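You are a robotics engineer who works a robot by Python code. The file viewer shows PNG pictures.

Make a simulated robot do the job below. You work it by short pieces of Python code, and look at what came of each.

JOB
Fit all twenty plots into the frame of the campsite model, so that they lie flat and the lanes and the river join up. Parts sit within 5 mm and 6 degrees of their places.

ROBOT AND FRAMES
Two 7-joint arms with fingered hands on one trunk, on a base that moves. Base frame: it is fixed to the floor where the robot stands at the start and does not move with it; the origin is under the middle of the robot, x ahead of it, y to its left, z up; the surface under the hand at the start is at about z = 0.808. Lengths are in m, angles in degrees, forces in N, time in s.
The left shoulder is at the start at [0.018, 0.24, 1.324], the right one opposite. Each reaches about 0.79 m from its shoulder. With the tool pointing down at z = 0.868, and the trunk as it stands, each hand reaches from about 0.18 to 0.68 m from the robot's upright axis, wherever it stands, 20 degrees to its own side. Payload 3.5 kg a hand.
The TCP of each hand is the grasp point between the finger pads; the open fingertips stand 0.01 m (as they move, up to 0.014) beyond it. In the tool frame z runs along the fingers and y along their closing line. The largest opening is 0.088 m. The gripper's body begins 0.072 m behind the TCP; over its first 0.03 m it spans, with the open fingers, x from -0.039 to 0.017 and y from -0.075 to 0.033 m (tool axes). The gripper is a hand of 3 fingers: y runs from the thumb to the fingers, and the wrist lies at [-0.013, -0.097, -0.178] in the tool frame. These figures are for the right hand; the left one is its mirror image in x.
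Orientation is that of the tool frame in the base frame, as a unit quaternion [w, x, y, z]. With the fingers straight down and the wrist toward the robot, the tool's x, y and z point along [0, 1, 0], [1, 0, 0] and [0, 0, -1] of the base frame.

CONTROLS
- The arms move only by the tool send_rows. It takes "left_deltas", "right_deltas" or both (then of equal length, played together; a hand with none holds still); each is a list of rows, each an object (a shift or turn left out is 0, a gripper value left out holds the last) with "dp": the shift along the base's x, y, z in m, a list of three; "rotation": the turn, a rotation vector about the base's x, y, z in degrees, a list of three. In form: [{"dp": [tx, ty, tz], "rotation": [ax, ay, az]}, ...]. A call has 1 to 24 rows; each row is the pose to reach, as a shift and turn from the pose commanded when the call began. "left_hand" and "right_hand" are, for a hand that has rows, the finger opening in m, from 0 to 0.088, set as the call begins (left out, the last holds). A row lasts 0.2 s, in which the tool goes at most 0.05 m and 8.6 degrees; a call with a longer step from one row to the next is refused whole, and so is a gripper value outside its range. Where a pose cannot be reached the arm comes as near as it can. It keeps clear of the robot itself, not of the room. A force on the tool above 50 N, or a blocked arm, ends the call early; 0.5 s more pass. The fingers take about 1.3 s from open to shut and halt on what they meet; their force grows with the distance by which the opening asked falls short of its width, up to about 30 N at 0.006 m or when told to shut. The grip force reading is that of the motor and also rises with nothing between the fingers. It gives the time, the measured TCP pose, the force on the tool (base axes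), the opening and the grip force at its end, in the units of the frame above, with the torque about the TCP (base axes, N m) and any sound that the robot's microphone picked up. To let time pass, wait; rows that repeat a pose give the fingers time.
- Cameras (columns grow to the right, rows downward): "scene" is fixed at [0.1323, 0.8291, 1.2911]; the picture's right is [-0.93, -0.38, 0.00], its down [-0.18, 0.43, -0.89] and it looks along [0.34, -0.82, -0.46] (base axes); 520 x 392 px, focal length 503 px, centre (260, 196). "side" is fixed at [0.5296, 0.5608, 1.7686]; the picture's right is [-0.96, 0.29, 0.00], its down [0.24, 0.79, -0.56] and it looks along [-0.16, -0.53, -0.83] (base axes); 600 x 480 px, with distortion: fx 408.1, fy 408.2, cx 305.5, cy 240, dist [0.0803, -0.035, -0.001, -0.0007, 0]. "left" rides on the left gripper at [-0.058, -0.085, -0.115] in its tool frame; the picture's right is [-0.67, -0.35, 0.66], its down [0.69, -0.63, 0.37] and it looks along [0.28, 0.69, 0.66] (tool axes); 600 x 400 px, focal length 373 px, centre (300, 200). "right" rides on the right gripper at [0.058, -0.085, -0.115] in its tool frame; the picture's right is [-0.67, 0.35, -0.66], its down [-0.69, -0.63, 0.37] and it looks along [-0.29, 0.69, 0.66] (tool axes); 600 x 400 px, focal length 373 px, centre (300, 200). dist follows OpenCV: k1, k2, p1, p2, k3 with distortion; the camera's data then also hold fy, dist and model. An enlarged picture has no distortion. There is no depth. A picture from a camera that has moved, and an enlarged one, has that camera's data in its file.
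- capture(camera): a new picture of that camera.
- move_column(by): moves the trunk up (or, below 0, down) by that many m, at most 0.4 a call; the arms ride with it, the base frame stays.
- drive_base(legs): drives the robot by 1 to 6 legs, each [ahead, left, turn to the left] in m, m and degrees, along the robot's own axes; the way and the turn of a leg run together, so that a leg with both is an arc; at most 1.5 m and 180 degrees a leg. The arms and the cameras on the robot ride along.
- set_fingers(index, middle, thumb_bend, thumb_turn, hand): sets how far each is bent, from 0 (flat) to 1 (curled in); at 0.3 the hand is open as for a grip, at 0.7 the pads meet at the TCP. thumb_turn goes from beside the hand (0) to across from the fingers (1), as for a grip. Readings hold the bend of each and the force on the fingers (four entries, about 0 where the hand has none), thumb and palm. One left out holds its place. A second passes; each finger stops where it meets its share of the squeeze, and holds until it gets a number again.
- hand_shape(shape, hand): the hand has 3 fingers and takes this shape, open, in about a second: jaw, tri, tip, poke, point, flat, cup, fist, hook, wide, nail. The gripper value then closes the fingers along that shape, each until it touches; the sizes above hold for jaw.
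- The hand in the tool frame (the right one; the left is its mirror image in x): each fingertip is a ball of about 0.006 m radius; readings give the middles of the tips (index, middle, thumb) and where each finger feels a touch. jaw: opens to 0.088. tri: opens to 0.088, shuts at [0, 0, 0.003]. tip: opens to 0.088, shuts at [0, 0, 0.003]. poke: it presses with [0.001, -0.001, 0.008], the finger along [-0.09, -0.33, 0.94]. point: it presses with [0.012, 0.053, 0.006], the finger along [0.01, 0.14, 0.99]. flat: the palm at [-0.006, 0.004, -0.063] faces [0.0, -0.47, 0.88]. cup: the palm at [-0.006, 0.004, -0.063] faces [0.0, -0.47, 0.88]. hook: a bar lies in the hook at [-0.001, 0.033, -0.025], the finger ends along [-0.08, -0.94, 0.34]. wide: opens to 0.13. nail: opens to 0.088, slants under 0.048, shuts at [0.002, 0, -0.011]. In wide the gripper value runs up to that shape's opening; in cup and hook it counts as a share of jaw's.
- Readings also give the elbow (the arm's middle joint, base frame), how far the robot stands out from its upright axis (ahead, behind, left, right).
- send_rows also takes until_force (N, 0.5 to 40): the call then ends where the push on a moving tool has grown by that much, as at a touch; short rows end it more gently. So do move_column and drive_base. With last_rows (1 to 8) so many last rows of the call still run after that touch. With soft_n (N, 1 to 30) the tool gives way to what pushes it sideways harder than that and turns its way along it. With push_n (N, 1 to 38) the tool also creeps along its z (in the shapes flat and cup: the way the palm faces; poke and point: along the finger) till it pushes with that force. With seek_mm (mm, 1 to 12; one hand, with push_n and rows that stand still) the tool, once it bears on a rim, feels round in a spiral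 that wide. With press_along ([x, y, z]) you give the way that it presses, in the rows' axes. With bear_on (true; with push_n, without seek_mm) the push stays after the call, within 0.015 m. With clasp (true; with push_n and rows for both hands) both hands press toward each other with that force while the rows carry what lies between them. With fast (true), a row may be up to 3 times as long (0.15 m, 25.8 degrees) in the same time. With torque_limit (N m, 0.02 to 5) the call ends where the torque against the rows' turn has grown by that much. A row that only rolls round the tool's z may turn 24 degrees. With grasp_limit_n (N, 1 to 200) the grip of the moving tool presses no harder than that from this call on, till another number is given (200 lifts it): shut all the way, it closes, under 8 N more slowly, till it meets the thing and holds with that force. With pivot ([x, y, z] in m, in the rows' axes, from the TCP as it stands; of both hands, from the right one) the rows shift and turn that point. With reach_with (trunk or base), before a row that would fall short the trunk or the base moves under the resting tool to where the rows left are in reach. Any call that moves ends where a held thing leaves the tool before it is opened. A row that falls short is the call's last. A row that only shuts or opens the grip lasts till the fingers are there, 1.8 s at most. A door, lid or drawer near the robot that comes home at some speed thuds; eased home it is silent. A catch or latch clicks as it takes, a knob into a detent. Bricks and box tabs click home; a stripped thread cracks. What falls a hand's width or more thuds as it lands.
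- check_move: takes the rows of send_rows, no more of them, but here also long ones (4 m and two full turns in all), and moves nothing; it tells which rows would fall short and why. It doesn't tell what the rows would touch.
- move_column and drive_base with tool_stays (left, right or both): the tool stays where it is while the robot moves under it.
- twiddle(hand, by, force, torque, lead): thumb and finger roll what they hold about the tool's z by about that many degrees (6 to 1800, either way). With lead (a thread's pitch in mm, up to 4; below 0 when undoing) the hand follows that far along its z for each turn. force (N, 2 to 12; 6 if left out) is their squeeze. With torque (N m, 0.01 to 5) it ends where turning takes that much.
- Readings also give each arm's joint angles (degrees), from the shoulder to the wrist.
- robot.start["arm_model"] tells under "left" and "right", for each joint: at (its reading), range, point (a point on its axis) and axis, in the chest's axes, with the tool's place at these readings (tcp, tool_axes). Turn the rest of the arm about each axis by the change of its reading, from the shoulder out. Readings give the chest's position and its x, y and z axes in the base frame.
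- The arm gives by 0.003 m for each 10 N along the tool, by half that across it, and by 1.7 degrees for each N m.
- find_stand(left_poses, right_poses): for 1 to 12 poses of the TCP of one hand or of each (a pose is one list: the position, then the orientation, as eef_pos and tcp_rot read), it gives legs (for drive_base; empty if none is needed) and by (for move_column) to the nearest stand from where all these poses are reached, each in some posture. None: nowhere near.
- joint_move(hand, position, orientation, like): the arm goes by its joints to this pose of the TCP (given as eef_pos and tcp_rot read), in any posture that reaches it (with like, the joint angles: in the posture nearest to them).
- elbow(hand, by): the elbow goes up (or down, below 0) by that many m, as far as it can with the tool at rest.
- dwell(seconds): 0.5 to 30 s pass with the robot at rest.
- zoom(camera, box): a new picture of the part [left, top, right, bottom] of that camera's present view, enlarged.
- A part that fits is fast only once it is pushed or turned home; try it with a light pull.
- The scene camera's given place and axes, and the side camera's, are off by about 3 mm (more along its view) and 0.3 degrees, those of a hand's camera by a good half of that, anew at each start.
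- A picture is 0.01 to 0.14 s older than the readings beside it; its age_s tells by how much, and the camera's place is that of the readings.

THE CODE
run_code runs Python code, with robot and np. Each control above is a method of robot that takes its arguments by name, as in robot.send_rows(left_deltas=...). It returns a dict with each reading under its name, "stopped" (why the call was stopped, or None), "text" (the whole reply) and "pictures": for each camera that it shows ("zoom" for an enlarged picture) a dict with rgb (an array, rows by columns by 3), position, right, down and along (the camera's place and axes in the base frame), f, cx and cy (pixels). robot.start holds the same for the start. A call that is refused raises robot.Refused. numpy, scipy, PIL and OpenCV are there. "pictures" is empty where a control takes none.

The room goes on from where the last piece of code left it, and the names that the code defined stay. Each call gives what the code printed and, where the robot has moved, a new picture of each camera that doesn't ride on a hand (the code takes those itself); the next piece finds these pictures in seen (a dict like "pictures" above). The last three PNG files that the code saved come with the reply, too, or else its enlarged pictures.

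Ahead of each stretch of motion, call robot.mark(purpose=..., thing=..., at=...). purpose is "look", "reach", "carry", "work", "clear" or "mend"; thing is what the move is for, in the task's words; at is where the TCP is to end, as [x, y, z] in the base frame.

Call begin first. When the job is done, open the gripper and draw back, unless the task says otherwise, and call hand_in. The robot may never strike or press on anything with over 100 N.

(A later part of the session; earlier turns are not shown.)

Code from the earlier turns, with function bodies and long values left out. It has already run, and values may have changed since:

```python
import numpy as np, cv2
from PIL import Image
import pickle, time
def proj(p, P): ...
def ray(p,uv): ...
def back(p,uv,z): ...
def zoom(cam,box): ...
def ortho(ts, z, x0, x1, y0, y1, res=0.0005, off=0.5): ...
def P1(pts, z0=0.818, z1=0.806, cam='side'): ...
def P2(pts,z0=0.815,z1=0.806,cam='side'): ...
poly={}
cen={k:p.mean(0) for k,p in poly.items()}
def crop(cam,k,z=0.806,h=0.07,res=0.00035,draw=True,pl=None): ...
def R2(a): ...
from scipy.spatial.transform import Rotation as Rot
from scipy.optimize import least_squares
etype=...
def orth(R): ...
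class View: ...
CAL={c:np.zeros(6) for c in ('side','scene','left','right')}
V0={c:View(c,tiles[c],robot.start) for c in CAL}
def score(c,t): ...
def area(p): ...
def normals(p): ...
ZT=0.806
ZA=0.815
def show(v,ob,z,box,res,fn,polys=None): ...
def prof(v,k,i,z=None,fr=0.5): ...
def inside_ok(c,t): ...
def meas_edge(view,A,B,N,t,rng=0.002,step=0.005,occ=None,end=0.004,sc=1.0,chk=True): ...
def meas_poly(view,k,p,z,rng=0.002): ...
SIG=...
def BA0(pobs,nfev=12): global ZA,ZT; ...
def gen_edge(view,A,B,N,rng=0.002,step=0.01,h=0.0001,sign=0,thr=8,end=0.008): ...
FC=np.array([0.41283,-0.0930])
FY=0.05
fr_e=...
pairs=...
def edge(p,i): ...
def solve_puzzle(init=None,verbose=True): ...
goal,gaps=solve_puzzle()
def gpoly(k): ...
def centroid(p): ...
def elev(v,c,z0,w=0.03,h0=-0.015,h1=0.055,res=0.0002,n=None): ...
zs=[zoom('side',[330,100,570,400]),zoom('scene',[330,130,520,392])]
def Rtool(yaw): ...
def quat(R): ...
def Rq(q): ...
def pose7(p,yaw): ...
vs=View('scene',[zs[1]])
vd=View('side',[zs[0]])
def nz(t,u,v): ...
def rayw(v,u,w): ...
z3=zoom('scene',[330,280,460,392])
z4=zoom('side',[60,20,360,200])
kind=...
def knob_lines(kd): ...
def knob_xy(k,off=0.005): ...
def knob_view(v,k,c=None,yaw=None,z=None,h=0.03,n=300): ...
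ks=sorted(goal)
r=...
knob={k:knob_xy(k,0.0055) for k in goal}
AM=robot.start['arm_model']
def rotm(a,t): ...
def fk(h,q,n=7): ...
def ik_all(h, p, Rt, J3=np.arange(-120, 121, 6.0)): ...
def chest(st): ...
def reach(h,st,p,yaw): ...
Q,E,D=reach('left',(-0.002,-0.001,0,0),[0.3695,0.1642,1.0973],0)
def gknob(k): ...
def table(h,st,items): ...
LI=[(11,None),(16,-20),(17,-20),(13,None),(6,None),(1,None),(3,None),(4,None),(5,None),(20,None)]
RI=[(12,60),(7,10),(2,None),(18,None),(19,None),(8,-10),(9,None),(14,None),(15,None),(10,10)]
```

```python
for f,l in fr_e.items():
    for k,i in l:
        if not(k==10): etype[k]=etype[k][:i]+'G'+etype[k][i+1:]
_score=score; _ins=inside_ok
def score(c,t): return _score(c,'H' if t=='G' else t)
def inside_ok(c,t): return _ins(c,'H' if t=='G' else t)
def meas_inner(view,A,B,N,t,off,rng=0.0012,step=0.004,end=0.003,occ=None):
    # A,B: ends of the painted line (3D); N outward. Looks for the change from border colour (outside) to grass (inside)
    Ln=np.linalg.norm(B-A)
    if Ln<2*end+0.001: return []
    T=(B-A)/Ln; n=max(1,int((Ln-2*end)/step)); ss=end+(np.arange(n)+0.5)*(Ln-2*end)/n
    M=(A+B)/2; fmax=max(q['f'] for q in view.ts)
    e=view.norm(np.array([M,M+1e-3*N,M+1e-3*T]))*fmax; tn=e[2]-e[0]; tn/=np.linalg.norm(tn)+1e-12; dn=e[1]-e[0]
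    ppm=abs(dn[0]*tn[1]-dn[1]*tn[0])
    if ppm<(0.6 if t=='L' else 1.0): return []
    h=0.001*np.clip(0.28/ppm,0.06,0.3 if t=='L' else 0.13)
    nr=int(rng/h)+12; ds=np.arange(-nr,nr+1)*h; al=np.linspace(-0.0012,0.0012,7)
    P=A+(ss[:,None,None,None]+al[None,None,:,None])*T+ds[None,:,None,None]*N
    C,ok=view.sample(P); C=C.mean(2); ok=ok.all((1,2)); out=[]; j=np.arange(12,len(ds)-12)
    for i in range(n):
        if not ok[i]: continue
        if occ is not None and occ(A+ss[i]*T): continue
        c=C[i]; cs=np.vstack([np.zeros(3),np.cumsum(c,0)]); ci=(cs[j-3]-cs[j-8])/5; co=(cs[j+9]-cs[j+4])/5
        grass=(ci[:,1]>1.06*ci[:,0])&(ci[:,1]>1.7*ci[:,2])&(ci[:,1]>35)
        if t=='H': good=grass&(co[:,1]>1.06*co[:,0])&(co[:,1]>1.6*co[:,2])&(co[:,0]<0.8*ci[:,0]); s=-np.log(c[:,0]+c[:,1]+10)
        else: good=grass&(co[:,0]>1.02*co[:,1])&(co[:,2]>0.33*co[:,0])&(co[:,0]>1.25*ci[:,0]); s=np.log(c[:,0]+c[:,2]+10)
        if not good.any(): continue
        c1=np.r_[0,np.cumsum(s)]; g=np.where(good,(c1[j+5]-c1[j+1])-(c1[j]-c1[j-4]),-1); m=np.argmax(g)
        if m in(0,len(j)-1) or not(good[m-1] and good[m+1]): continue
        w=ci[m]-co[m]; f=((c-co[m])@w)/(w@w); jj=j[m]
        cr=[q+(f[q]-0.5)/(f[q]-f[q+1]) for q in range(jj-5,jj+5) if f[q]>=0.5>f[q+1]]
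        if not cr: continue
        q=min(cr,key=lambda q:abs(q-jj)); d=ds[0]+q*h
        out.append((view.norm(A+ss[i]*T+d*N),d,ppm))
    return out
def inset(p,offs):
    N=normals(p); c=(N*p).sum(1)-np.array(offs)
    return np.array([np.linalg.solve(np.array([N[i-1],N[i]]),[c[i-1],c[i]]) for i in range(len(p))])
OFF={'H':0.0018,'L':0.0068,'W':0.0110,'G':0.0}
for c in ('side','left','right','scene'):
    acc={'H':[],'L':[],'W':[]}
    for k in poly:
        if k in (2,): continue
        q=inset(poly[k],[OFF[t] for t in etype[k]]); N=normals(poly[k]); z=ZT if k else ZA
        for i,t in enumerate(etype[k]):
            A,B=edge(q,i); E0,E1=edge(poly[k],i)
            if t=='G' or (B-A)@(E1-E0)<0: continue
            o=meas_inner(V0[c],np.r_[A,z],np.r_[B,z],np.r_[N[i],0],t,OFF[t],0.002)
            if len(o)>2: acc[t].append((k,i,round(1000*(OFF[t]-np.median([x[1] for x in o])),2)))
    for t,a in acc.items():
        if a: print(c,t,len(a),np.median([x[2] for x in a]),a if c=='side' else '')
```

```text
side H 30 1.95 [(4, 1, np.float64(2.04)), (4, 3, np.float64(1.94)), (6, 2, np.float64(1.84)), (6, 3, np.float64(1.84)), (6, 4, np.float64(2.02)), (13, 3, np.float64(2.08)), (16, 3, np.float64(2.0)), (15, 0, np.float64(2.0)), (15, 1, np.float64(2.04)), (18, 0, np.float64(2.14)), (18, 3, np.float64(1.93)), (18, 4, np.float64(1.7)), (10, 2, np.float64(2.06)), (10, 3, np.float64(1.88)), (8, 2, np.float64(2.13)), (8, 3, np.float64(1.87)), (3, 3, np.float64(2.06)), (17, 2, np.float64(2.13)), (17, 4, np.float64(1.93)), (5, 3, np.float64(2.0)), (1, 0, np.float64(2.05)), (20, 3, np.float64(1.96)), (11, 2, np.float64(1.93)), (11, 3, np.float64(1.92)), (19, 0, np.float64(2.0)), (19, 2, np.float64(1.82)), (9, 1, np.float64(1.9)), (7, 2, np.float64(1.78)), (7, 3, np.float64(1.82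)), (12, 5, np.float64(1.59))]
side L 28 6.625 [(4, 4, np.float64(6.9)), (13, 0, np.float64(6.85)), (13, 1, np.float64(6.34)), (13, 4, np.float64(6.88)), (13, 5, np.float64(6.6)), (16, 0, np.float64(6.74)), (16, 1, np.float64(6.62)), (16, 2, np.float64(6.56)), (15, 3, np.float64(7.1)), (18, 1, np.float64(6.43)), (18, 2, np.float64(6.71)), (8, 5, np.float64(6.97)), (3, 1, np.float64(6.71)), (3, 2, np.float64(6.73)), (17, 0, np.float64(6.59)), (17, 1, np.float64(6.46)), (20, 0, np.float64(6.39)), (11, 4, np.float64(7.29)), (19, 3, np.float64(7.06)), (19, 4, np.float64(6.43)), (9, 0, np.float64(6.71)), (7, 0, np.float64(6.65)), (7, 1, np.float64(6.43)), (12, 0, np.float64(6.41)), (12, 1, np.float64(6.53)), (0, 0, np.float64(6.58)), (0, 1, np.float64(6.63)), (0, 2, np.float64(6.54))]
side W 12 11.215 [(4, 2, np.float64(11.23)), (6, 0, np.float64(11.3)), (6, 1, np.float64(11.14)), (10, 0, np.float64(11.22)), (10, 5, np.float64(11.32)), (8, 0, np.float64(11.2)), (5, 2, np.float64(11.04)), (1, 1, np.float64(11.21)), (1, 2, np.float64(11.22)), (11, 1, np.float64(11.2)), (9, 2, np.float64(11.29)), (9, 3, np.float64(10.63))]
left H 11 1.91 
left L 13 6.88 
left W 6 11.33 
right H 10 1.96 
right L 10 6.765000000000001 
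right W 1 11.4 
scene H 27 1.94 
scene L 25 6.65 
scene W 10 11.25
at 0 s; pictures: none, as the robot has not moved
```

```python
OFF={'H':0.00195,'L':0.0067,'W':0.01125,'G':0.0}
NB={1:[2,6,11,'L','F'],2:[3,9,7,6,1,'F'],3:['F',4,9,2],4:['F',5,10,9,3],5:['F','R',10,4],6:[1,2,7,12,11],7:[8,13,12,6,2,9],8:[9,10,14,18,13,7],9:[3,4,10,8,7,2],10:[5,'R',15,14,8,9,4],11:['L',1,6,12,0],12:[13,16,0,11,6,7],13:[12,7,8,18,17,16],14:[10,15,19,18,8],15:[14,10,'R',20],16:[0,12,13,17,'N'],17:[13,18,19,'N',16],18:[14,19,17,13,8],19:[20,'N',17,18,14],20:[15,'R','N',19],0:[11,12,16,'N','L']}
PT={}
for a,i,b,j in pairs: PT[frozenset((a,b))]=etype[a][i]
for a,b,t in ((8,10,'W'),(2,9,'L'),(8,13,'H'),(14,19,'L'),(14,18,'H'),(14,8,'H'),(14,10,'H'),(14,15,'H')): PT[frozenset((a,b))]=t
ET={k:''.join('G' if isinstance(n,str) else PT[frozenset((k,n))] for n in NB[k]) for k in NB}
# layout frame: origin frame centre, axes of the frame
def toL(P): return (P-FC)@R2(FY)
GP={k:toL(gpoly(k)) for k in poly}
bad={(2,4),(2,2),(2,5),(12,1),(8,4),(11,1)}
def rs(x):
    S=x.reshape(-1,2); r=[]
    for a,i,b,j in pairs:
        for k,e,o in((a,i,b),(b,j,a)):
            if (k,e) in bad: continue
            n=S[o]-S[k]; n/=np.linalg.norm(n); m=(S[o]+S[k])/2; A,B=edge(GP[k],e)
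            for s in(0.2,0.8): r.append(((m-(A*s+B*(1-s)))@n-0.00033)*1e3)
    for k,e,o in((8,2,14),(18,0,14),(19,4,14),(15,0,14),(10,3,14)):
        n=S[o]-S[k]; n/=np.linalg.norm(n); m=(S[o]+S[k])/2; A,B=edge(GP[k],e)
        for s in(0.2,0.8): r.append(((m-(A*s+B*(1-s)))@n-0.00033)*1e3)
    return np.array(r)
S0=np.array([centroid(GP[k]) if k!=14 else toL(np.array([0.38,-0.18])) for k in range(21)])
s=least_squares(rs,S0.ravel(),loss='soft_l1',f_scale=0.1,x_scale=1e-3); SEED=s.x.reshape(-1,2); r=rs(s.x); print('voronoi fit rms',r.std(),np.abs(r).max(),np.median(np.abs(r)))
print((SEED-S0)*1000)
```

```text
voronoi fit rms 0.17921332957858302 0.700943487623732 0.08159424434565413
[[-0.1413 -1.0423]
 [ 0.158  -1.7696]
 [-3.4309 -3.5612]
 [ 2.7168  5.6129]
 [-0.2772  1.7131]
 [-2.1396  0.665 ]
 [ 1.0626 -1.6381]
 [-1.4974  0.645 ]
 [-0.4261  2.1992]
 [-0.108   0.4646]
 [-2.2493  1.4685]
 [ 0.3048 -0.6424]
 [-0.7968 -1.1265]
 [-0.4201 -0.4965]
 [ 1.3029  0.2665]
 [-2.7834  0.3478]
 [-0.3365 -2.0654]
 [ 0.5537 -2.2498]
 [ 1.2774  0.4292]
 [ 0.5107  0.4336]
 [-1.2067 -0.2176]]
at 0 s; pictures: none, as the robot has not moved
```

```python
M=dict(seed=SEED.copy(),hw=np.array([0.1403,0.1903]),s=0.00033,off={'H':0.00228,'L':0.00703,'W':0.01158},ZT=ZT,ZA=ZA,lay=np.r_[FC,FY])
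REF={k:(toL(gknob(k)) if k else toL(centroid(poly[0]))+[0.0055,0]) for k in range(21)}
FN_={'F':(1,0),'N':(-1,0),'L':(0,1),'R':(0,-1)}
def lines(k,m=None):
    m=M if m is None else m; S=m['seed']; N=[]; C=[]
    for o in NB[k]:
        if isinstance(o,str): n=np.array(FN_[o],float); c=np.abs(n)@m['hw']
        else: n=S[o]-S[k]; n=n/np.hypot(*n); c=n@(S[o]+S[k])/2
        N.append(n); C.append(c-n@REF[k])
    return np.array(N),np.array(C)
def verts(N,C): return np.array([np.linalg.solve(np.array([N[i-1],N[i]]),[C[i-1],C[i]]) for i in range(len(C))])
def shape(k):
    N,C=lines(k); return verts(N,C-M['s'])
def inner(k):
    N,C=lines(k); return verts(N,C-np.array([M['off'].get(t,M['s']) for t in ET[k]]))
def nominal(k): return np.r_[M['lay'][:2]+R2(M['lay'][2])@REF[k],M['lay'][2]]
def wpoly(k,ps): return shape(k)@R2(ps[2]).T+ps[:2]
INST={}  # (k,'T') on the table, (k,'F') in the frame
for k in range(1,21): INST[(k,'T')]=np.r_[knob[k],-goal[k][1]+FY]
INST[(0,'F')]=nominal(0)
STATE={k:'T' for k in range(1,21)}; STATE[0]='F'
def zlev(l): return M['ZT'] if l=='T' else M['ZA']
KH={'van':0.021,'tent':0.023,'hut':0.026,'bell':0.027,'tree':0.034}; kind[0]='hut'
def occluder(view,extra=()):
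    p,_=view.pose(); K=np.array([[*INST[(k,l)][:2],zlev(l),KH[kind[k]]+(0.004 if k==0 else 0),0.0135 if kind[k] in('bell','tree') else 0.018] for k,l in STATE.items() if l in'TF']+list(extra))
    def occ(P):
        d=p-P; t0=np.maximum((K[:,2]-P[2])/d[2],0); t1=np.maximum((K[:,2]+K[:,3]-P[2])/d[2],0)
        t=np.clip(((K[:,:2]-P[:2])@d[:2])/(d[:2]@d[:2]),t0,t1)
        return (np.linalg.norm(P[:2]+t[:,None]*d[:2]-K[:,:2],axis=1)<K[:,4]).any()
    return occ
def T3(ps,z): return Rot.from_euler('z',ps[2],degrees=True).as_matrix(),np.r_[ps[:2],z]
def meas_piece(view,k,R,t,rng=0.0015,occ=None,skip_outer=(),chk=True,step=0.004):
    N,C=lines(k); po=shape(k); pi=inner(k); out=[]; f=lambda q:R@np.r_[q,0]+t
    if not view.sample(np.array([f(q) for q in po]+[t]))[1].any(): return out
    for i,ty in enumerate(ET[k]):
        n=R@np.r_[N[i],0]; A,B=edge(po,i); T=np.array([N[i][1],-N[i][0]])
        if i not in skip_outer and (B-A)@T>0:
            out+=[(i,0,a,pp) for a,d,pp in meas_edge(view,f(A),f(B),n,ty,rng,step=step,occ=occ,end=0.003,chk=chk)]
        A,B=edge(pi,i)
        if ty!='G' and (B-A)@T>0 and {k,NB[k][i]}!={7,9}:
            out+=[(i,1,a,pp) for a,d,pp in meas_inner(view,f(A),f(B),n,ty,0,rng,step=step,occ=occ)]
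    return out
def pack(o): return dict(i=np.array([q[0] for q in o]),inn=np.array([q[1] for q in o]),n=np.array([q[2] for q in o]),sg=np.array([np.hypot(0.00009 if q[1] else 0.00013,0.0003/q[3]) for q in o]))
def meas_static(view,rng=0.0015,keys=None,extra=()):
    occ=occluder(view,extra); view.obs=getattr(view,'obs',{})
    for k,l in STATE.items():
        if l not in 'TF' or (keys is not None and k not in keys): continue
        sk=[i for i,o in enumerate(NB[k]) if l=='F' and (isinstance(o,str) or STATE[o]=='F')]
        o=meas_piece(view,k,*T3(INST[(k,l)],zlev(l)),rng,occ,sk)
        if len(o)>=3: view.obs[(k,l)]=pack(o)
        else: view.obs.pop((k,l),None)
def eres(k,o,Q,m=None,NC=None):
    m=M if m is None else m; N,C=lines(k,m) if NC is None else NC
    off=np.where(o['inn']==1,np.array([m['off'].get(t,0) for t in ET[k]])[o['i']],m['s'])
    return (N[o['i']]*Q).sum(1)-C[o['i']]+off
def rob(u): return np.sign(u)*np.sqrt(4*np.log1p(u*u/4))*0.5
VSIG=np.r_[.0003,.0003,.0003,np.radians([.05,.05,.05])]
def backp(p,R,n,z):
    r=n@R[:,:2].T+R[:,2]; return (p+((z-p[2])/r[:,2])[:,None]*r)[:,:2]
def BA(views,nfev=10,shape_free=True,verbose=True):
    cams=list(CAL); ins=sorted({i for v in views for i in v.obs if i[0]}); hv=[v for v in views if v.cam in('left','right')]
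    n0=24; n1=n0+2+3+42+2+4; n2=n1+3*len(ins); n3=n2+6*len(hv); M0=dict(M); I0={i:INST[i].copy() for i in ins}
    def un(x):
        C={c:x[6*i:6*i+6]*SIG[c] for i,c in enumerate(cams)}; y=x[n0:n1]*1e-3
        m=dict(ZT=M0['ZT']+y[0],ZA=M0['ZA']+y[1],lay=M0['lay']+y[2:5]*[1,1,300],seed=M0['seed']+y[5:47].reshape(-1,2),hw=M0['hw']+y[47:49],s=M0['s']+y[49],off={t:M0['off'][t]+y[50+j] for j,t in enumerate('HLW')})
        I={i:I0[i]+x[n1+3*j:n1+3*j+3]*[1e-3,1e-3,1] for j,i in enumerate(ins)}; I[(0,'F')]=np.r_[m['lay'][:2]+R2(m['lay'][2])@REF[0],m['lay'][2]]
        D={id(v):x[n2+6*j:n2+6*j+6]*VSIG for j,v in enumerate(hv)}
        return C,m,I,D
    def parts(x):
        C,m,I,D=un(x); NC={k:lines(k,m) for k in NB}; RI={i:R2(q[2]) for i,q in I.items()}; out=[]
        for v in views:
            p,R=v.pose(C[v.cam],D.get(id(v),np.zeros(6)))
            for i,o in v.obs.items():
                Q=(backp(p,R,o['n'],m['ZT'] if i[1]=='T' else m['ZA'])-I[i][:2])@RI[i]; out.append((v,i,eres(i[0],o,Q,m,NC[i[0]]),o['sg']))
        return out,m
    def res(x):
        pr,m=parts(x); w=np.full(n1-n0,0.2); w[49]=20
        if not shape_free: w[5:]=300
        return np.concatenate([rob(d/s) for v,i,d,s in pr]+[x[:24],x[n0:n1]*w,x[n1:n2]*0.2,x[n2:]])
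    x=np.zeros(n3); x[:24]=np.concatenate([CAL[c]/SIG[c] for c in cams])
    for j,v in enumerate(hv): x[n2+6*j:n2+6*j+6]=v.d/VSIG
    s=least_squares(res,x,max_nfev=nfev); C,m,I,D=un(s.x); pr,_=parts(s.x)
    CAL.update(C); M.update(m); INST.update(I)
    for v in hv: v.d=D[id(v)]
    if verbose:
        for c in cams: print(c,(C[c][:3]*1000).round(2),np.degrees(C[c][3:]).round(3))
        for v in views:
            d=np.concatenate([q[2] for q in pr if q[0] is v]); print('  view',v.cam,len(d),'mad %.3f'%(1000*np.median(np.abs(d))),(v.d[:3]*1000).round(2),np.degrees(v.d[3:]).round(3))
        print('ZT %.5f ZA %.5f'%(m['ZT'],m['ZA']),'lay',m['lay'],'hw',m['hw']*1000,'s',m['s']*1000,{t:round(1000*a,3) for t,a in m['off'].items()})
    return pr
VIEWS=list(V0.values())
for rng in(0.003,0.0012):
    for v in VIEWS: meas_static(v,rng)
    t0=time.time(); pr=BA(VIEWS,15); print(time.time()-t0)
for v,i,d,s in pr:
    o=v.obs[i]
    for e in set(o['i']):
        for inn in(0,1):
            m=(o['i']==e)&(o['inn']==inn)
            if m.sum()>3 and abs(np.median(d[m]))>0.0003: print(v.cam,i,e,ET[i[0]][e],inn,m.sum(),round(1000*np.median(d[m]),2))
show(V0['side'],[],M['ZT'],(0.2,0.75,-0.58,0.4),0.0005,'a4.png',[wpoly(k,INST[(k,'T')]) for k in range(1,21)]);
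```

```text
side [-0.58 -1.22 -1.52] [ 0.031 -0.078 -0.08 ]
scene [ 0.23 -2.31  3.61] [ 0.079 -0.133  0.253]
left [ 0.13  0.96 -0.78] [ 0.052  0.116 -0.055]
right [-0.12  0.34  1.62] [ 0.054 -0.182  0.16 ]
  view side 1603 mad 0.061 [0. 0. 0.] [0. 0. 0.]
  view scene 1447 mad 0.076 [0. 0. 0.] [0. 0. 0.]
  view left 575 mad 0.092 [ 0.01  0.07 -0.02] [ 0.011  0.024 -0.011]
  view right 362 mad 0.103 [-0.01  0.02  0.04] [ 0.011 -0.038  0.033]
ZT 0.81072 ZA 0.81864 lay [ 0.4137 -0.0929 -0.1796] hw [140.5277 190.2064] s 0.3800154365761732 {'H': np.float64(2.37), 'L': np.float64(7.071), 'W': np.float64(11.549)}
13.34552550315857
side [-0.62 -1.16 -1.11] [ 0.025 -0.084 -0.082]
scene [ 0.1  -2.38  4.03] [ 0.079 -0.14   0.252]
left [ 0.    0.94 -0.49] [ 0.05   0.113 -0.058]
right [-0.23  0.07  1.8 ] [ 0.062 -0.184  0.158]
  view side 1601 mad 0.062 [0. 0. 0.] [0. 0. 0.]
  view scene 1457 mad 0.074 [0. 0. 0.] [0. 0. 0.]
  view left 579 mad 0.094 [ 0.    0.07 -0.01] [ 0.01   0.023 -0.012]
  view right 366 mad 0.098 [-0.02  0.01  0.04] [ 0.013 -0.038  0.033]
ZT 0.81090 ZA 0.81882 lay [ 0.414  -0.0927 -0.1666] hw [140.5637 190.2264] s 0.40984376969005576 {'H': np.float64(2.398), 'L': np.float64(7.099), 'W': np.float64(11.576)}
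7.827744483947754
side (3, 'T') 2 L 0 14 0.9
side (9, 'T') 2 W 0 4 0.39
side (9, 'T') 3 W 1 4 0.37
side (10, 'T') 5 W 0 4 -0.34
side (11, 'T') 4 L 0 8 0.84
side (12, 'T') 1 L 0 6 -0.34
side (18, 'T') 0 H 0 10 0.4
scene (1, 'T') 3 G 0 17 -0.43
scene (2, 'T') 5 G 0 7 0.53
scene (7, 'T') 4 W 0 9 -0.38
scene (8, 'T') 5 L 0 9 0.35
scene (9, 'T') 2 W 0 4 0.57
scene (9, 'T') 3 W 0 16 -0.39
scene (10, 'T') 5 W 0 4 -0.39
scene (10, 'T') 6 W 0 8 0.44
scene (13, 'T') 4 L 0 6 0.32
scene (15, 'T') 3 L 0 15 0.5
scene (19, 'T') 3 L 0 5 0.6
left (4, 'T') 2 W 0 8 0.49
right (15, 'T') 2 G 0 21 0.34
at 0 s; pictures: a4.png
```

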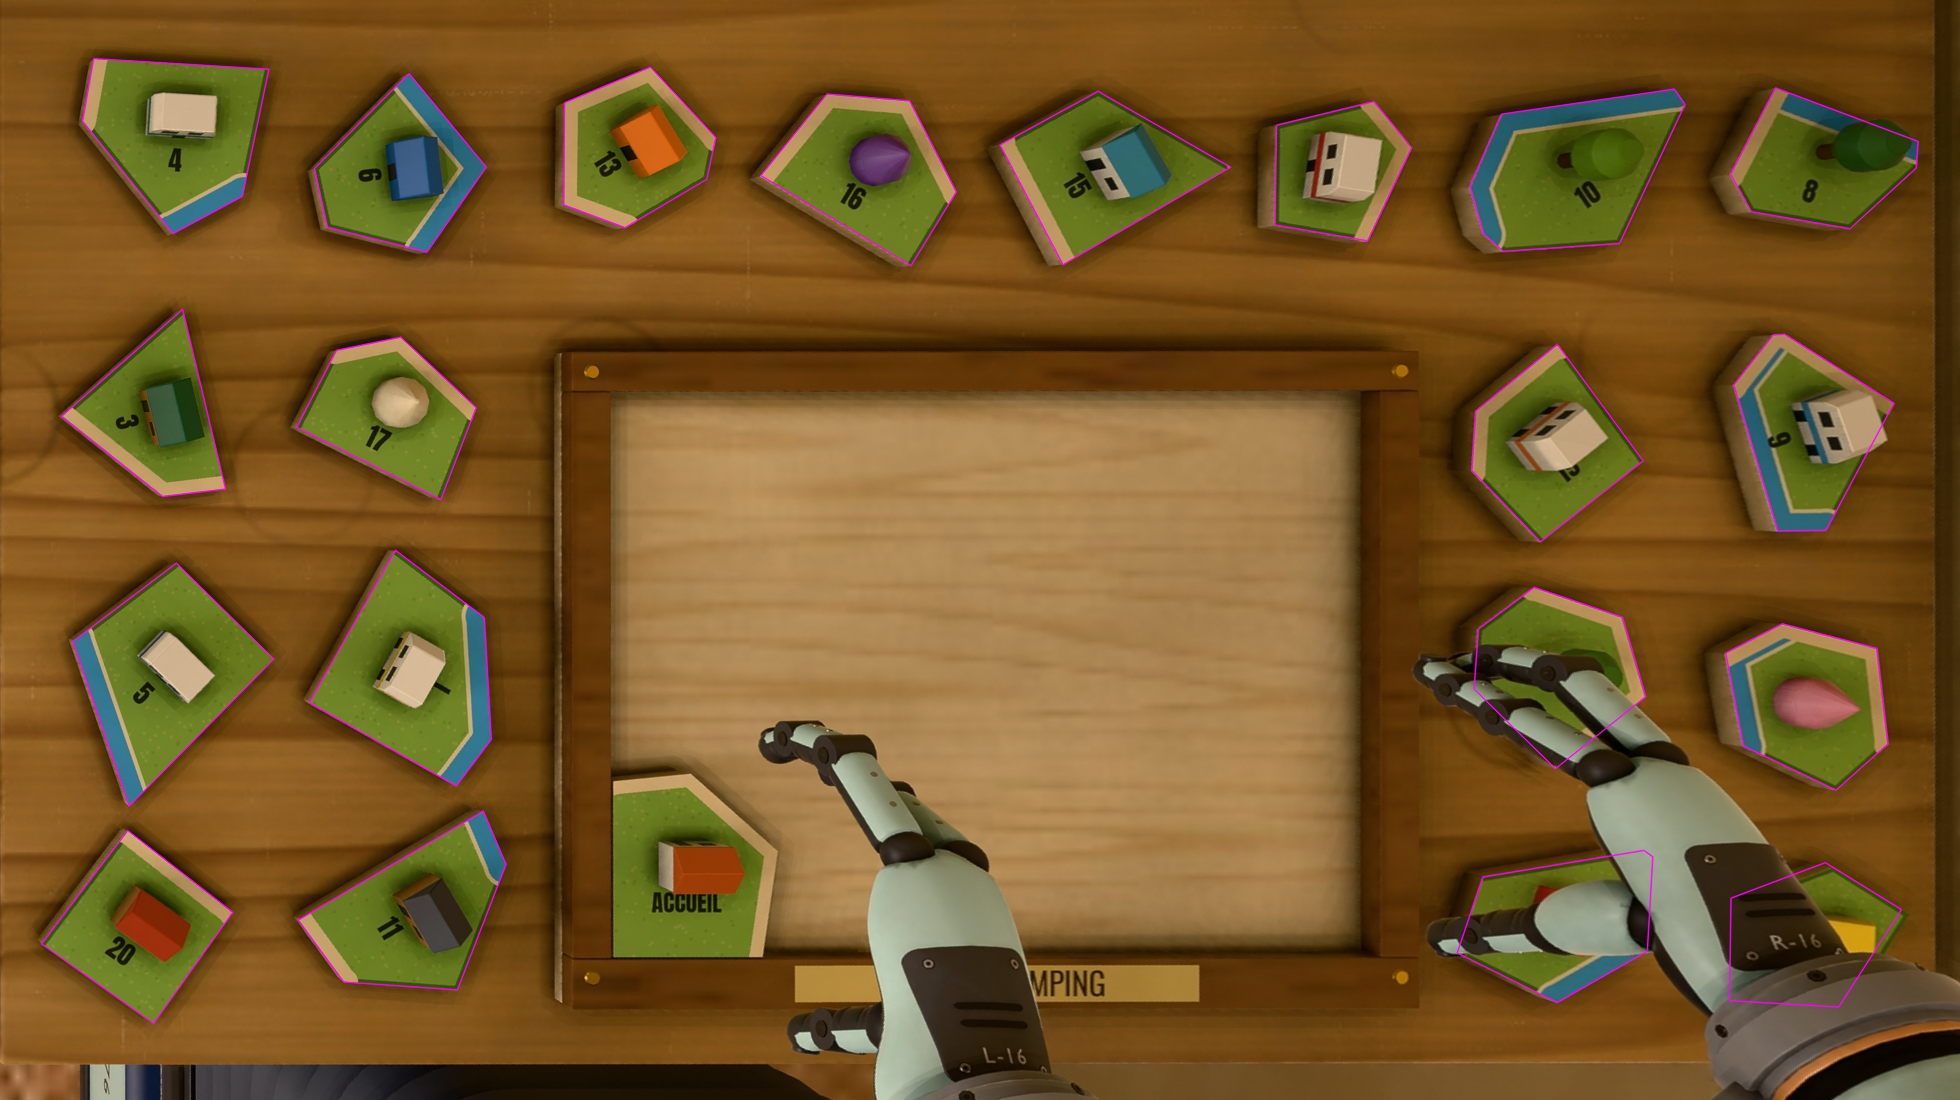

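```python
RD_=dict(robot.start); LOG=[]
def upd(r):
    for k,v in r.items():
        if k not in('pictures','text'): RD_[k]=v
    LOG.append(r['text']); return r
def tcp(h): return np.array(RD_[h+'_eef_pos'],float),Rq(RD_[h+'_tcp_rot'])
def yaw_of(R): return np.degrees(np.arctan2(R[1,1],R[0,1]))
def tilt_of(R): return np.degrees(R[:2,2])
def st(h):
    p,R=tcp(h); print('t %.1f'%RD_['clock'],h,p,'yaw %.2f'%yaw_of(R),'tilt',tilt_of(R).round(2),'F',RD_[h+'_force'],'gap',RD_[h+'_finger_gap'],'grip',RD_[h+'_grasp_force'],'elbow',RD_[h+'_elbow'],'q',RD_[h+'_joint angles'],'stop',RD_['stopped'])
def ease(u,a=0.3):
    u=np.clip(u,0,1); v=1/(1-a)
    return np.where(u<a,v*u*u/(2*a),np.where(u>1-a,1-v*(1-u)**2/(2*a),v*(u-a/2)))
def arc(p0,R0,p1,R1,zc=None,via=None,vmax=0.042,wmax=7.8,nmin=0):
    # up, across and down in one flowing path; gives absolute poses
    p0=np.array(p0,float); p1=np.array(p1,float); zc=max(p0[2],p1[2]) if zc is None else max(zc,p0[2],p1[2])
    rv=Rot.from_matrix(R1@R0.T).as_rotvec(); ang=np.degrees(np.linalg.norm(rv)); c=(p0[:2]+p1[:2])/2 if via is None else 2*np.array(via)-(p0[:2]+p1[:2])/2
    dist=max(2*np.linalg.norm(c-p0[:2]),2*np.linalg.norm(p1[:2]-c))*0.5+0.5*np.linalg.norm(p1[:2]-p0[:2])
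    up=zc-p0[2]; dn=zc-p1[2]
    for a,sc in((0.3,1),(0.2,1),(0.15,0.93)):
        Th=max(dist/vmax*sc,ang/wmax*sc,1.5,nmin*(1-a))/(1-a); Tu=max(3.5,up/0.026) if up>0.002 else 0; Td=max(4,dn/0.024) if dn>0.002 else 0
        t0=min(Tu*0.5,2.2) if up>0.02 else 0; t1=t0+Th
        if dn>0.09: T=max(t1+1,Td); s0=T-Td
        elif dn>0.002: s0=max(t1-Td*0.5,Tu); T=s0+Td
        else: T=max(t1,Tu); s0=T
        n=int(np.ceil(T))
        if n<=24: break
    n=min(n,24); out=[]
    for t in np.arange(1,n+1)*T/n:
        u=float(ease((t-t0)/Th,a)); z=p0[2]+(up*float(ease(t/Tu,0.4)) if Tu else up*u)-(dn*float(ease((t-s0)/Td,0.4)) if Td else dn*u)
        xy=(1-u)**2*p0[:2]+2*u*(1-u)*c+u*u*p1[:2]; out.append((np.r_[xy,z],Rot.from_rotvec(rv*u).as_matrix()@R0))
    return out
def line(p0,R0,p1,R1,n):
    rv=Rot.from_matrix(R1@R0.T).as_rotvec()
    return [(p0+(p1-p0)*u,Rot.from_rotvec(rv*u).as_matrix()@R0) for u in [float(ease((i+1)/n,0.35)) for i in range(n)]]
def rows(h,ps):
    p,R=tcp(h); return [{'dp':[round(float(a),5) for a in q-p],'rotation':[round(float(a),3) for a in np.degrees(Rot.from_matrix(S@R.T).as_rotvec())]} for q,S in ps]
def send(h,ps,opening=None,other=None,check=True,**kw):
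    a={h+'_deltas':rows(h,ps)}
    if opening is not None: a[h+'_hand']=opening
    if other is not None:
        h2='left' if h=='right' else 'right'; p2,o2=other; n=max(len(ps),len(p2))
        a[h+'_deltas']=rows(h,ps+[ps[-1]]*(n-len(ps))); a[h2+'_deltas']=rows(h2,p2+[p2[-1]]*(n-len(p2)))
        if o2 is not None: a[h2+'_hand']=o2
    if check:
        c=robot.check_move(**{k:v for k,v in a.items() if k.endswith('deltas')})
        if 'every row is in reach' not in c['text']: raise RuntimeError(c['text'])
    r=upd(robot.send_rows(**a,**kw)); st(h); return r
def mark(p,thing,at): robot.mark(purpose=p,thing=thing,at=[round(float(a),4) for a in at])
def snap(cam,pts=None,sc=3):
    # the whole picture, and enlarged tiles over the given points
    r=robot.capture(camera=cam); t=dict(r['pictures'][cam]); H,W=t['rgb'].shape[:2]; ts=[]
    if 'dist' not in t or t['dist'] is None: ts.append(t)
    if pts is not None:
        uv=proj(t,np.array(pts)); lo=np.clip(uv.min(0),0,[W,H]); hi=np.clip(uv.max(0),0,[W,H]); w,h=W/sc,H/sc
        nx=int(np.ceil(max(hi[0]-lo[0]-w,0)/(w*0.85)))+1; ny=int(np.ceil(max(hi[1]-lo[1]-h,0)/(h*0.85)))+1
        for x in (np.linspace(lo[0],hi[0]-w,nx) if nx>1 else [(lo[0]+hi[0]-w)/2]):
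            for y in (np.linspace(lo[1],hi[1]-h,ny) if ny>1 else [(lo[1]+hi[1]-h)/2]):
                x=float(np.clip(x,0,W-w)); y=float(np.clip(y,0,H-h)); ts.append(zoom(cam,[x,y,min(x+w,W),min(y+h,H)]))
    v=View(cam,ts,dict(RD_)); v.full=t; return v
def box3(c,r,z): return [[c[0]+a*r,c[1]+b*r,z] for a in(-1,1) for b in(-1,1)]
def grasp_pose(h,k,yaw=None,dz=0.015):
    ps=INST[(k,STATE[k])]; yaw=ps[2] if yaw is None else yaw; R=Rtool(yaw); sg=1 if h=='left' else -1
    return np.r_[ps[:2],zlev(STATE[k])+dz]-R[:,0]*0.002*sg,R
h='left'; k=11
pg,Rg=grasp_pose(h,k,dz=0.05); ps=arc(*tcp(h),pg,Rg); print(len(ps))
mark('reach','plot 11',grasp_pose(h,k)[0])
r=send(h,ps,0.04); print(r['text']); print(pg,yaw_of(Rg))
v=snap(h,box3(pg,0.2,0.811),2); Image.fromarray(v.full['rgb']).resize((1200,800),Image.LANCZOS).save('h.png')
```

```text
12
t 3.4 left [0.2943 0.1849 0.8632] yaw -59.51 tilt [-0.19 -0.17] F [-0.2, 0.3, 0.5] gap 0.0394 grip 0.0 elbow [-0.0237, 0.3302, 1.0357] q [-11.3, 18.7, -10.4, 111.8, 68.5, -84.7, -25.1] stop None
clock: 3.4
left_eef_pos: [0.2943, 0.1849, 0.8632]
left_tcp_rot: [0.001, 0.965, 0.263, -0.002]
left_force: [-0.2, 0.3, 0.5]
left_moment: [0.03, 0.0, -0.03]
left_finger_gap: 0.0394
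left_grasp_force: 0.0
left_shape: jaw
left_bend: [0.52, 0.52, 0.53, 1.0]
left_finger forces: [0.1, 0.1, 0.0, 0.0, 0.0, 0.0]
left_fingertips: [[-0.0044, 0.0262, 0.0044], [0.0096, 0.0262, 0.0032], [0.0, -0.0257, 0.003]]
left_joint angles: [-11.3, 18.7, -10.4, 111.8, 68.5, -84.7, -25.1]
left_elbow: [-0.0237, 0.3302, 1.0357]
right_eef_pos: [0.3906, -0.105, 1.0498]
right_tcp_rot: [-0.001, 0.707, 0.707, 0.0]
right_force: [0.6, 0.6, 0.1]
right_moment: [0.03, 0.02, 0.03]
right_finger_gap: 0.0873
right_grasp_force: 0.1
right_shape: jaw
right_bend: [0.3, 0.3, 0.3, 0.97]
right_finger forces: [0.0, 0.1, 0.1, 0.0, 0.0, 0.1]
right_fingertips: [[0.0049, 0.0485, 0.002], [-0.0092, 0.0493, 0.0029], [0.0002, -0.0496, 0.0012]]
right_joint angles: [12.8, -3.5, -20.4, 126.4, 33.6, -130.7, 64.7]
right_elbow: [0.1016, -0.2063, 1.0345]
left joints allow a turn about the tool's z of: [290.0, -50.0]
trunk travel left (down, up): [-0.397, 0.058]
robot x, y, heading: [-0.002, -0.0011, 0.0]
stands out: [0.455, 0.23, 0.395, 0.299]
chest position: [-0.0254, 0.0008, 1.323]
chest axes: [[0.9999, 0.0, -0.0107], [0.0, 1.0, -0.0006], [0.0107, 0.0006, 0.9999]]
[0.295  0.1863 0.8609] -59.50119946261325
at 3 s; pictures: scene, side, h.png
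```

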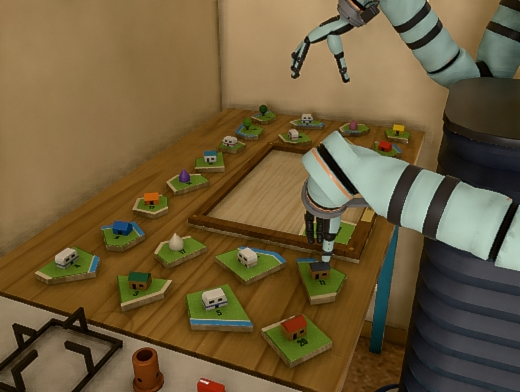

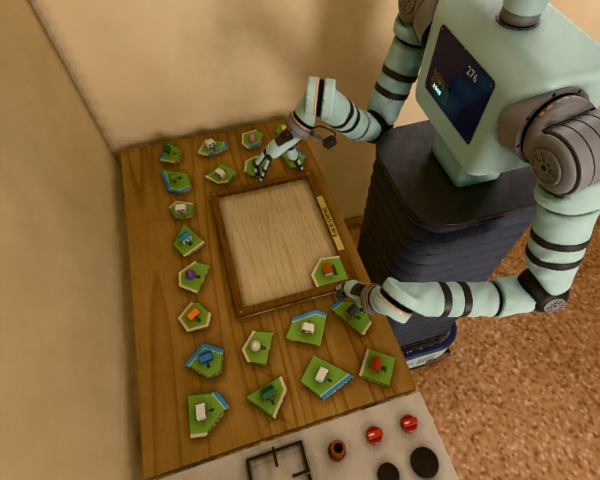

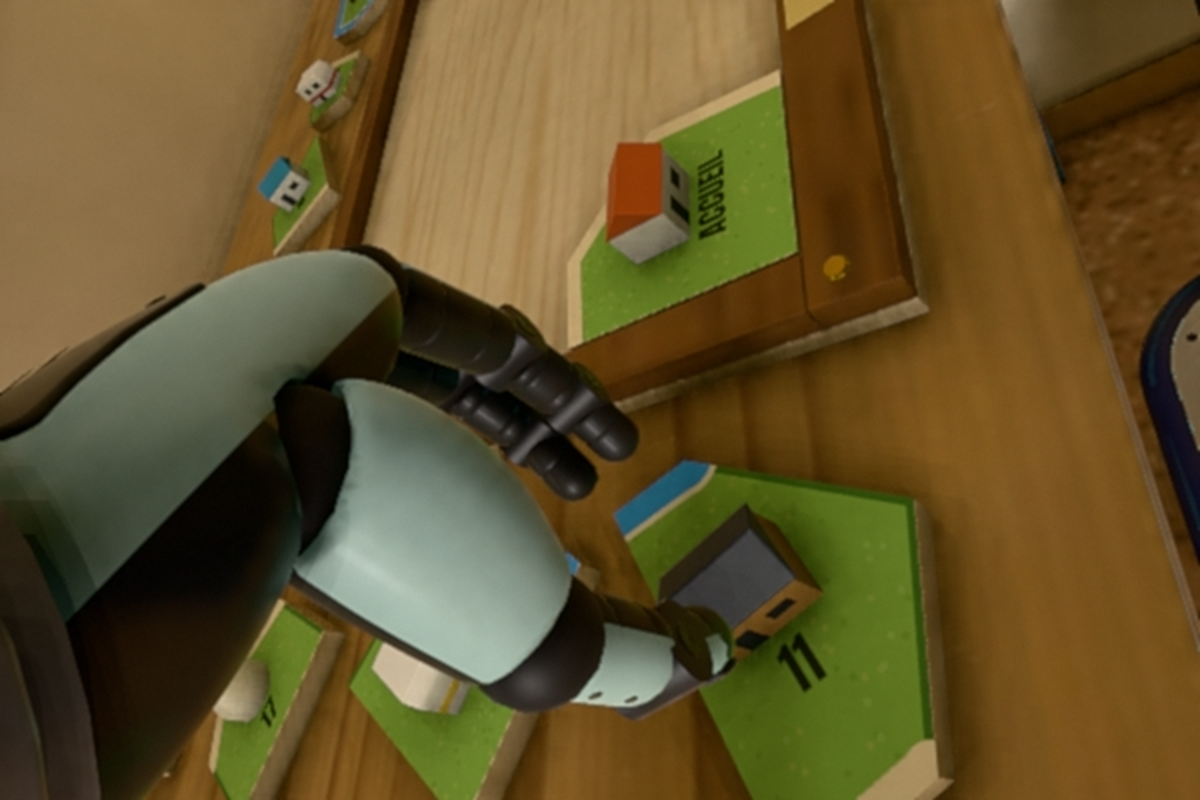

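```python
def cam_in_tool(v,h):
    p=np.array(v.reading[h+'_eef_pos']); R=Rq(v.reading[h+'_tcp_rot']); return R.T@(v.p0-p), R.T@v.R0
vr=snap('right')
for w,hh in((V0['left'],'left'),(v,'left'),(V0['right'],'right'),(vr,'right')):
    a,B=cam_in_tool(w,hh); print(hh,w.p0,a*1000,np.degrees(Rot.from_matrix(B).as_rotvec()))
VSIG=np.r_[.0007,.0007,.0007,np.radians([.1,.1,.1])]
def localize(v,keys=None,rngs=(0.004,0.0012),extra=(),verbose=True):
    for rng in rngs:
        v.obs={}; meas_static(v,rng,keys,extra)
        if not v.obs: print('nothing seen'); return None
        NC={i:lines(i[0]) for i in v.obs}
        def parts(x):
            p,R=v.pose(d=x*VSIG)
            return [(eres(i[0],o,(backp(p,R,o['n'],zlev(i[1]))-INST[i][:2])@R2(INST[i][2]),None,NC[i]),o['sg']) for i,o in v.obs.items()]
        x=least_squares(lambda x:np.concatenate([d/s*0.3 for d,s in parts(x)]+[x]),v.d/VSIG,loss='soft_l1').x
        x=least_squares(lambda x:np.concatenate([rob(d/s) for d,s in parts(x)]+[x]),x).x; v.d=x*VSIG
    if verbose: print('loc',v.cam,(v.d[:3]*1000).round(2),np.degrees(v.d[3:]).round(3),{i[0]:(len(d),round(float(1000*np.median(np.abs(d))),2)) for i,(d,s) in zip(v.obs,parts(x))})
    return v
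localize(v)
def draw(v,items,fn='h.png',s=2,pts=True):
    t=v.full; im=cv2.resize(t['rgb'],None,fx=s,fy=s,interpolation=cv2.INTER_CUBIC); px=lambda n:(n*t['f']+[t['cx'],t['cy']])*s-0.5
    for Q,col in items:
        n=v.norm(np.array(Q))
        if np.abs(n).max()<3: cv2.polylines(im,[np.int32(px(n)*16)],True,col,1,cv2.LINE_AA,4)
    if pts:
        for o in list(getattr(v,'obs',{}).values())+getattr(v,'extra',[]):
            for q in px(o['n']): cv2.circle(im,(int(q[0]*16),int(q[1]*16)),24,(255,0,0),-1,cv2.LINE_AA,4)
    if fn: Image.fromarray(im).save(fn)
    return im
def outl(k,l=None): l=l or STATE[k]; q=wpoly(k,INST[(k,l)]); return np.c_[q,np.full(len(q),zlev(l))]
im=draw(v,[(outl(k),(255,0,255)) for k in range(21)],None)
p,R=tcp('left'); t=v.full; v2=View('left',v.ts)
for q in RD_['left_fingertips']:
    P=p+R@np.array(q); n=v2.norm(P); D=np.linalg.norm(P-v2.pose()[0]); u=(n*t['f']+[t['cx'],t['cy']])*2
    cv2.circle(im,(int(u[0]),int(u[1])),int(0.006/D*t['f']*2),(0,255,255),1,cv2.LINE_AA)
Image.fromarray(im).save('h.png')
```

```text
left [0.2866 0.1054 1.2131] [ -58.4013  -83.2295 -115.7654] [ -41.5209  -46.8525 -130.7443]
left [0.203  0.2308 0.9773] [ -55.8854  -85.7774 -113.9314] [ -41.5107  -46.7618 -130.865 ]
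right [ 0.3078 -0.0457  1.1669] [  59.1648  -84.7648 -116.3967] [-41.7021  46.8199 130.6045]
right [ 0.306  -0.045   1.1647] [  60.1624  -84.7624 -114.6952] [-41.8711  46.8004 130.7872]
loc left [ 0.2  -0.    0.18] [ 0.076 -0.103 -0.064] {1: (27, 0.15), 11: (64, 0.07), 15: (40, 0.24), 17: (53, 0.27), 18: (20, 0.34), 0: (42, 0.06)}
at 3 s; pictures: h.png
```

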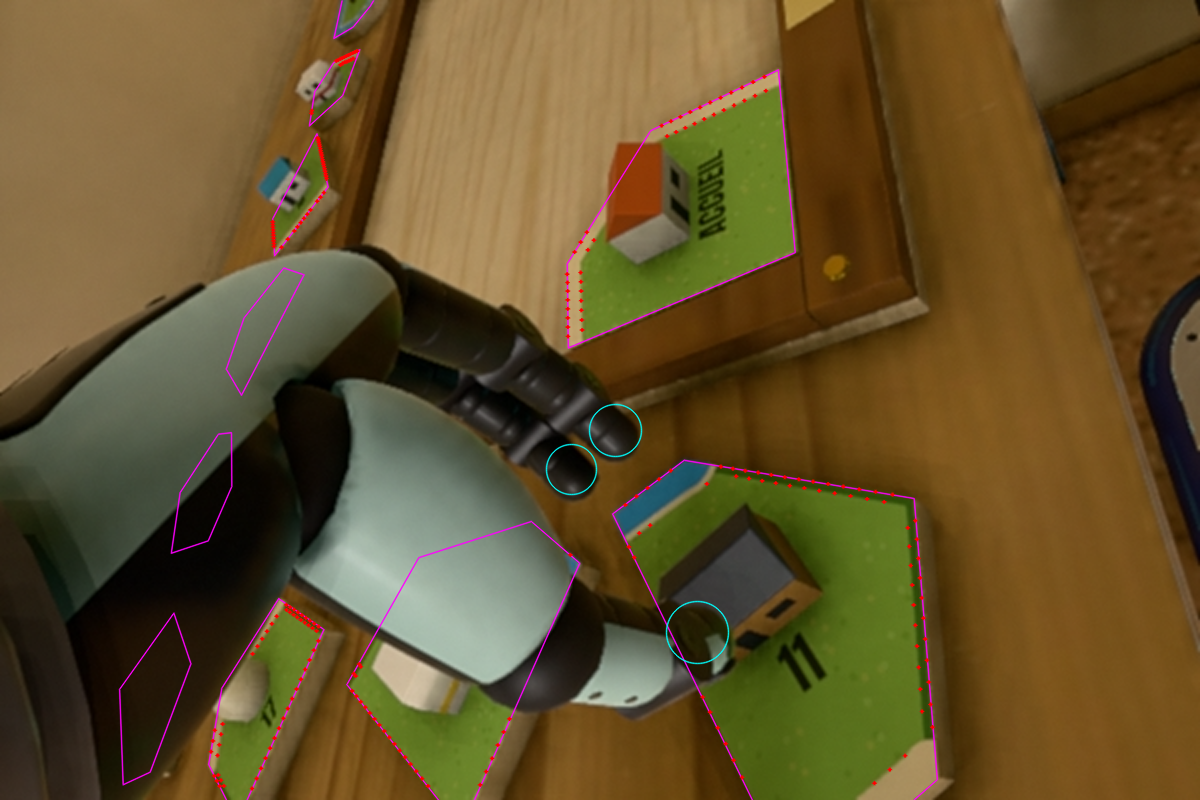

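```python
VSIG=np.r_[.001,.001,.001,np.radians([.12,.12,.12])]
vr=snap('right',box3([0.55,0.0],0.25,0.811),3); localize(vr)
for w in (V0['right'],vr): print(w.p0,w.pose()[0]*1000,np.degrees(Rot.from_matrix(w.pose()[1]).as_rotvec()))
vs1=snap('scene',box3([0.33,-0.45],0.12,0.811),6); vd1=snap('side',box3([0.413,-0.093],0.2,0.818),6)
o=vs1.ortho(M['ZT'],0.2,0.5,-0.6,-0.3,0.0003); Image.fromarray(o).save('a5.png')
```

```text
loc right [ 1.68 -1.21 -0.69] [ 0.134 -0.12  -0.142] {8: (6, 0.3), 9: (12, 0.27), 13: (69, 0.1), 15: (89, 0.15), 16: (77, 0.07), 18: (40, 0.13), 19: (16, 0.15)}
[ 0.3078 -0.0457  1.1669] [ 308.9449  -46.1143 1165.4954] [-145.4628   70.0717  -72.5429]
[ 0.306  -0.045   1.1647] [ 308.0011  -45.5118 1165.3356] [-145.4933   70.0601  -72.5968]
at 3 s; pictures: a5.png
```

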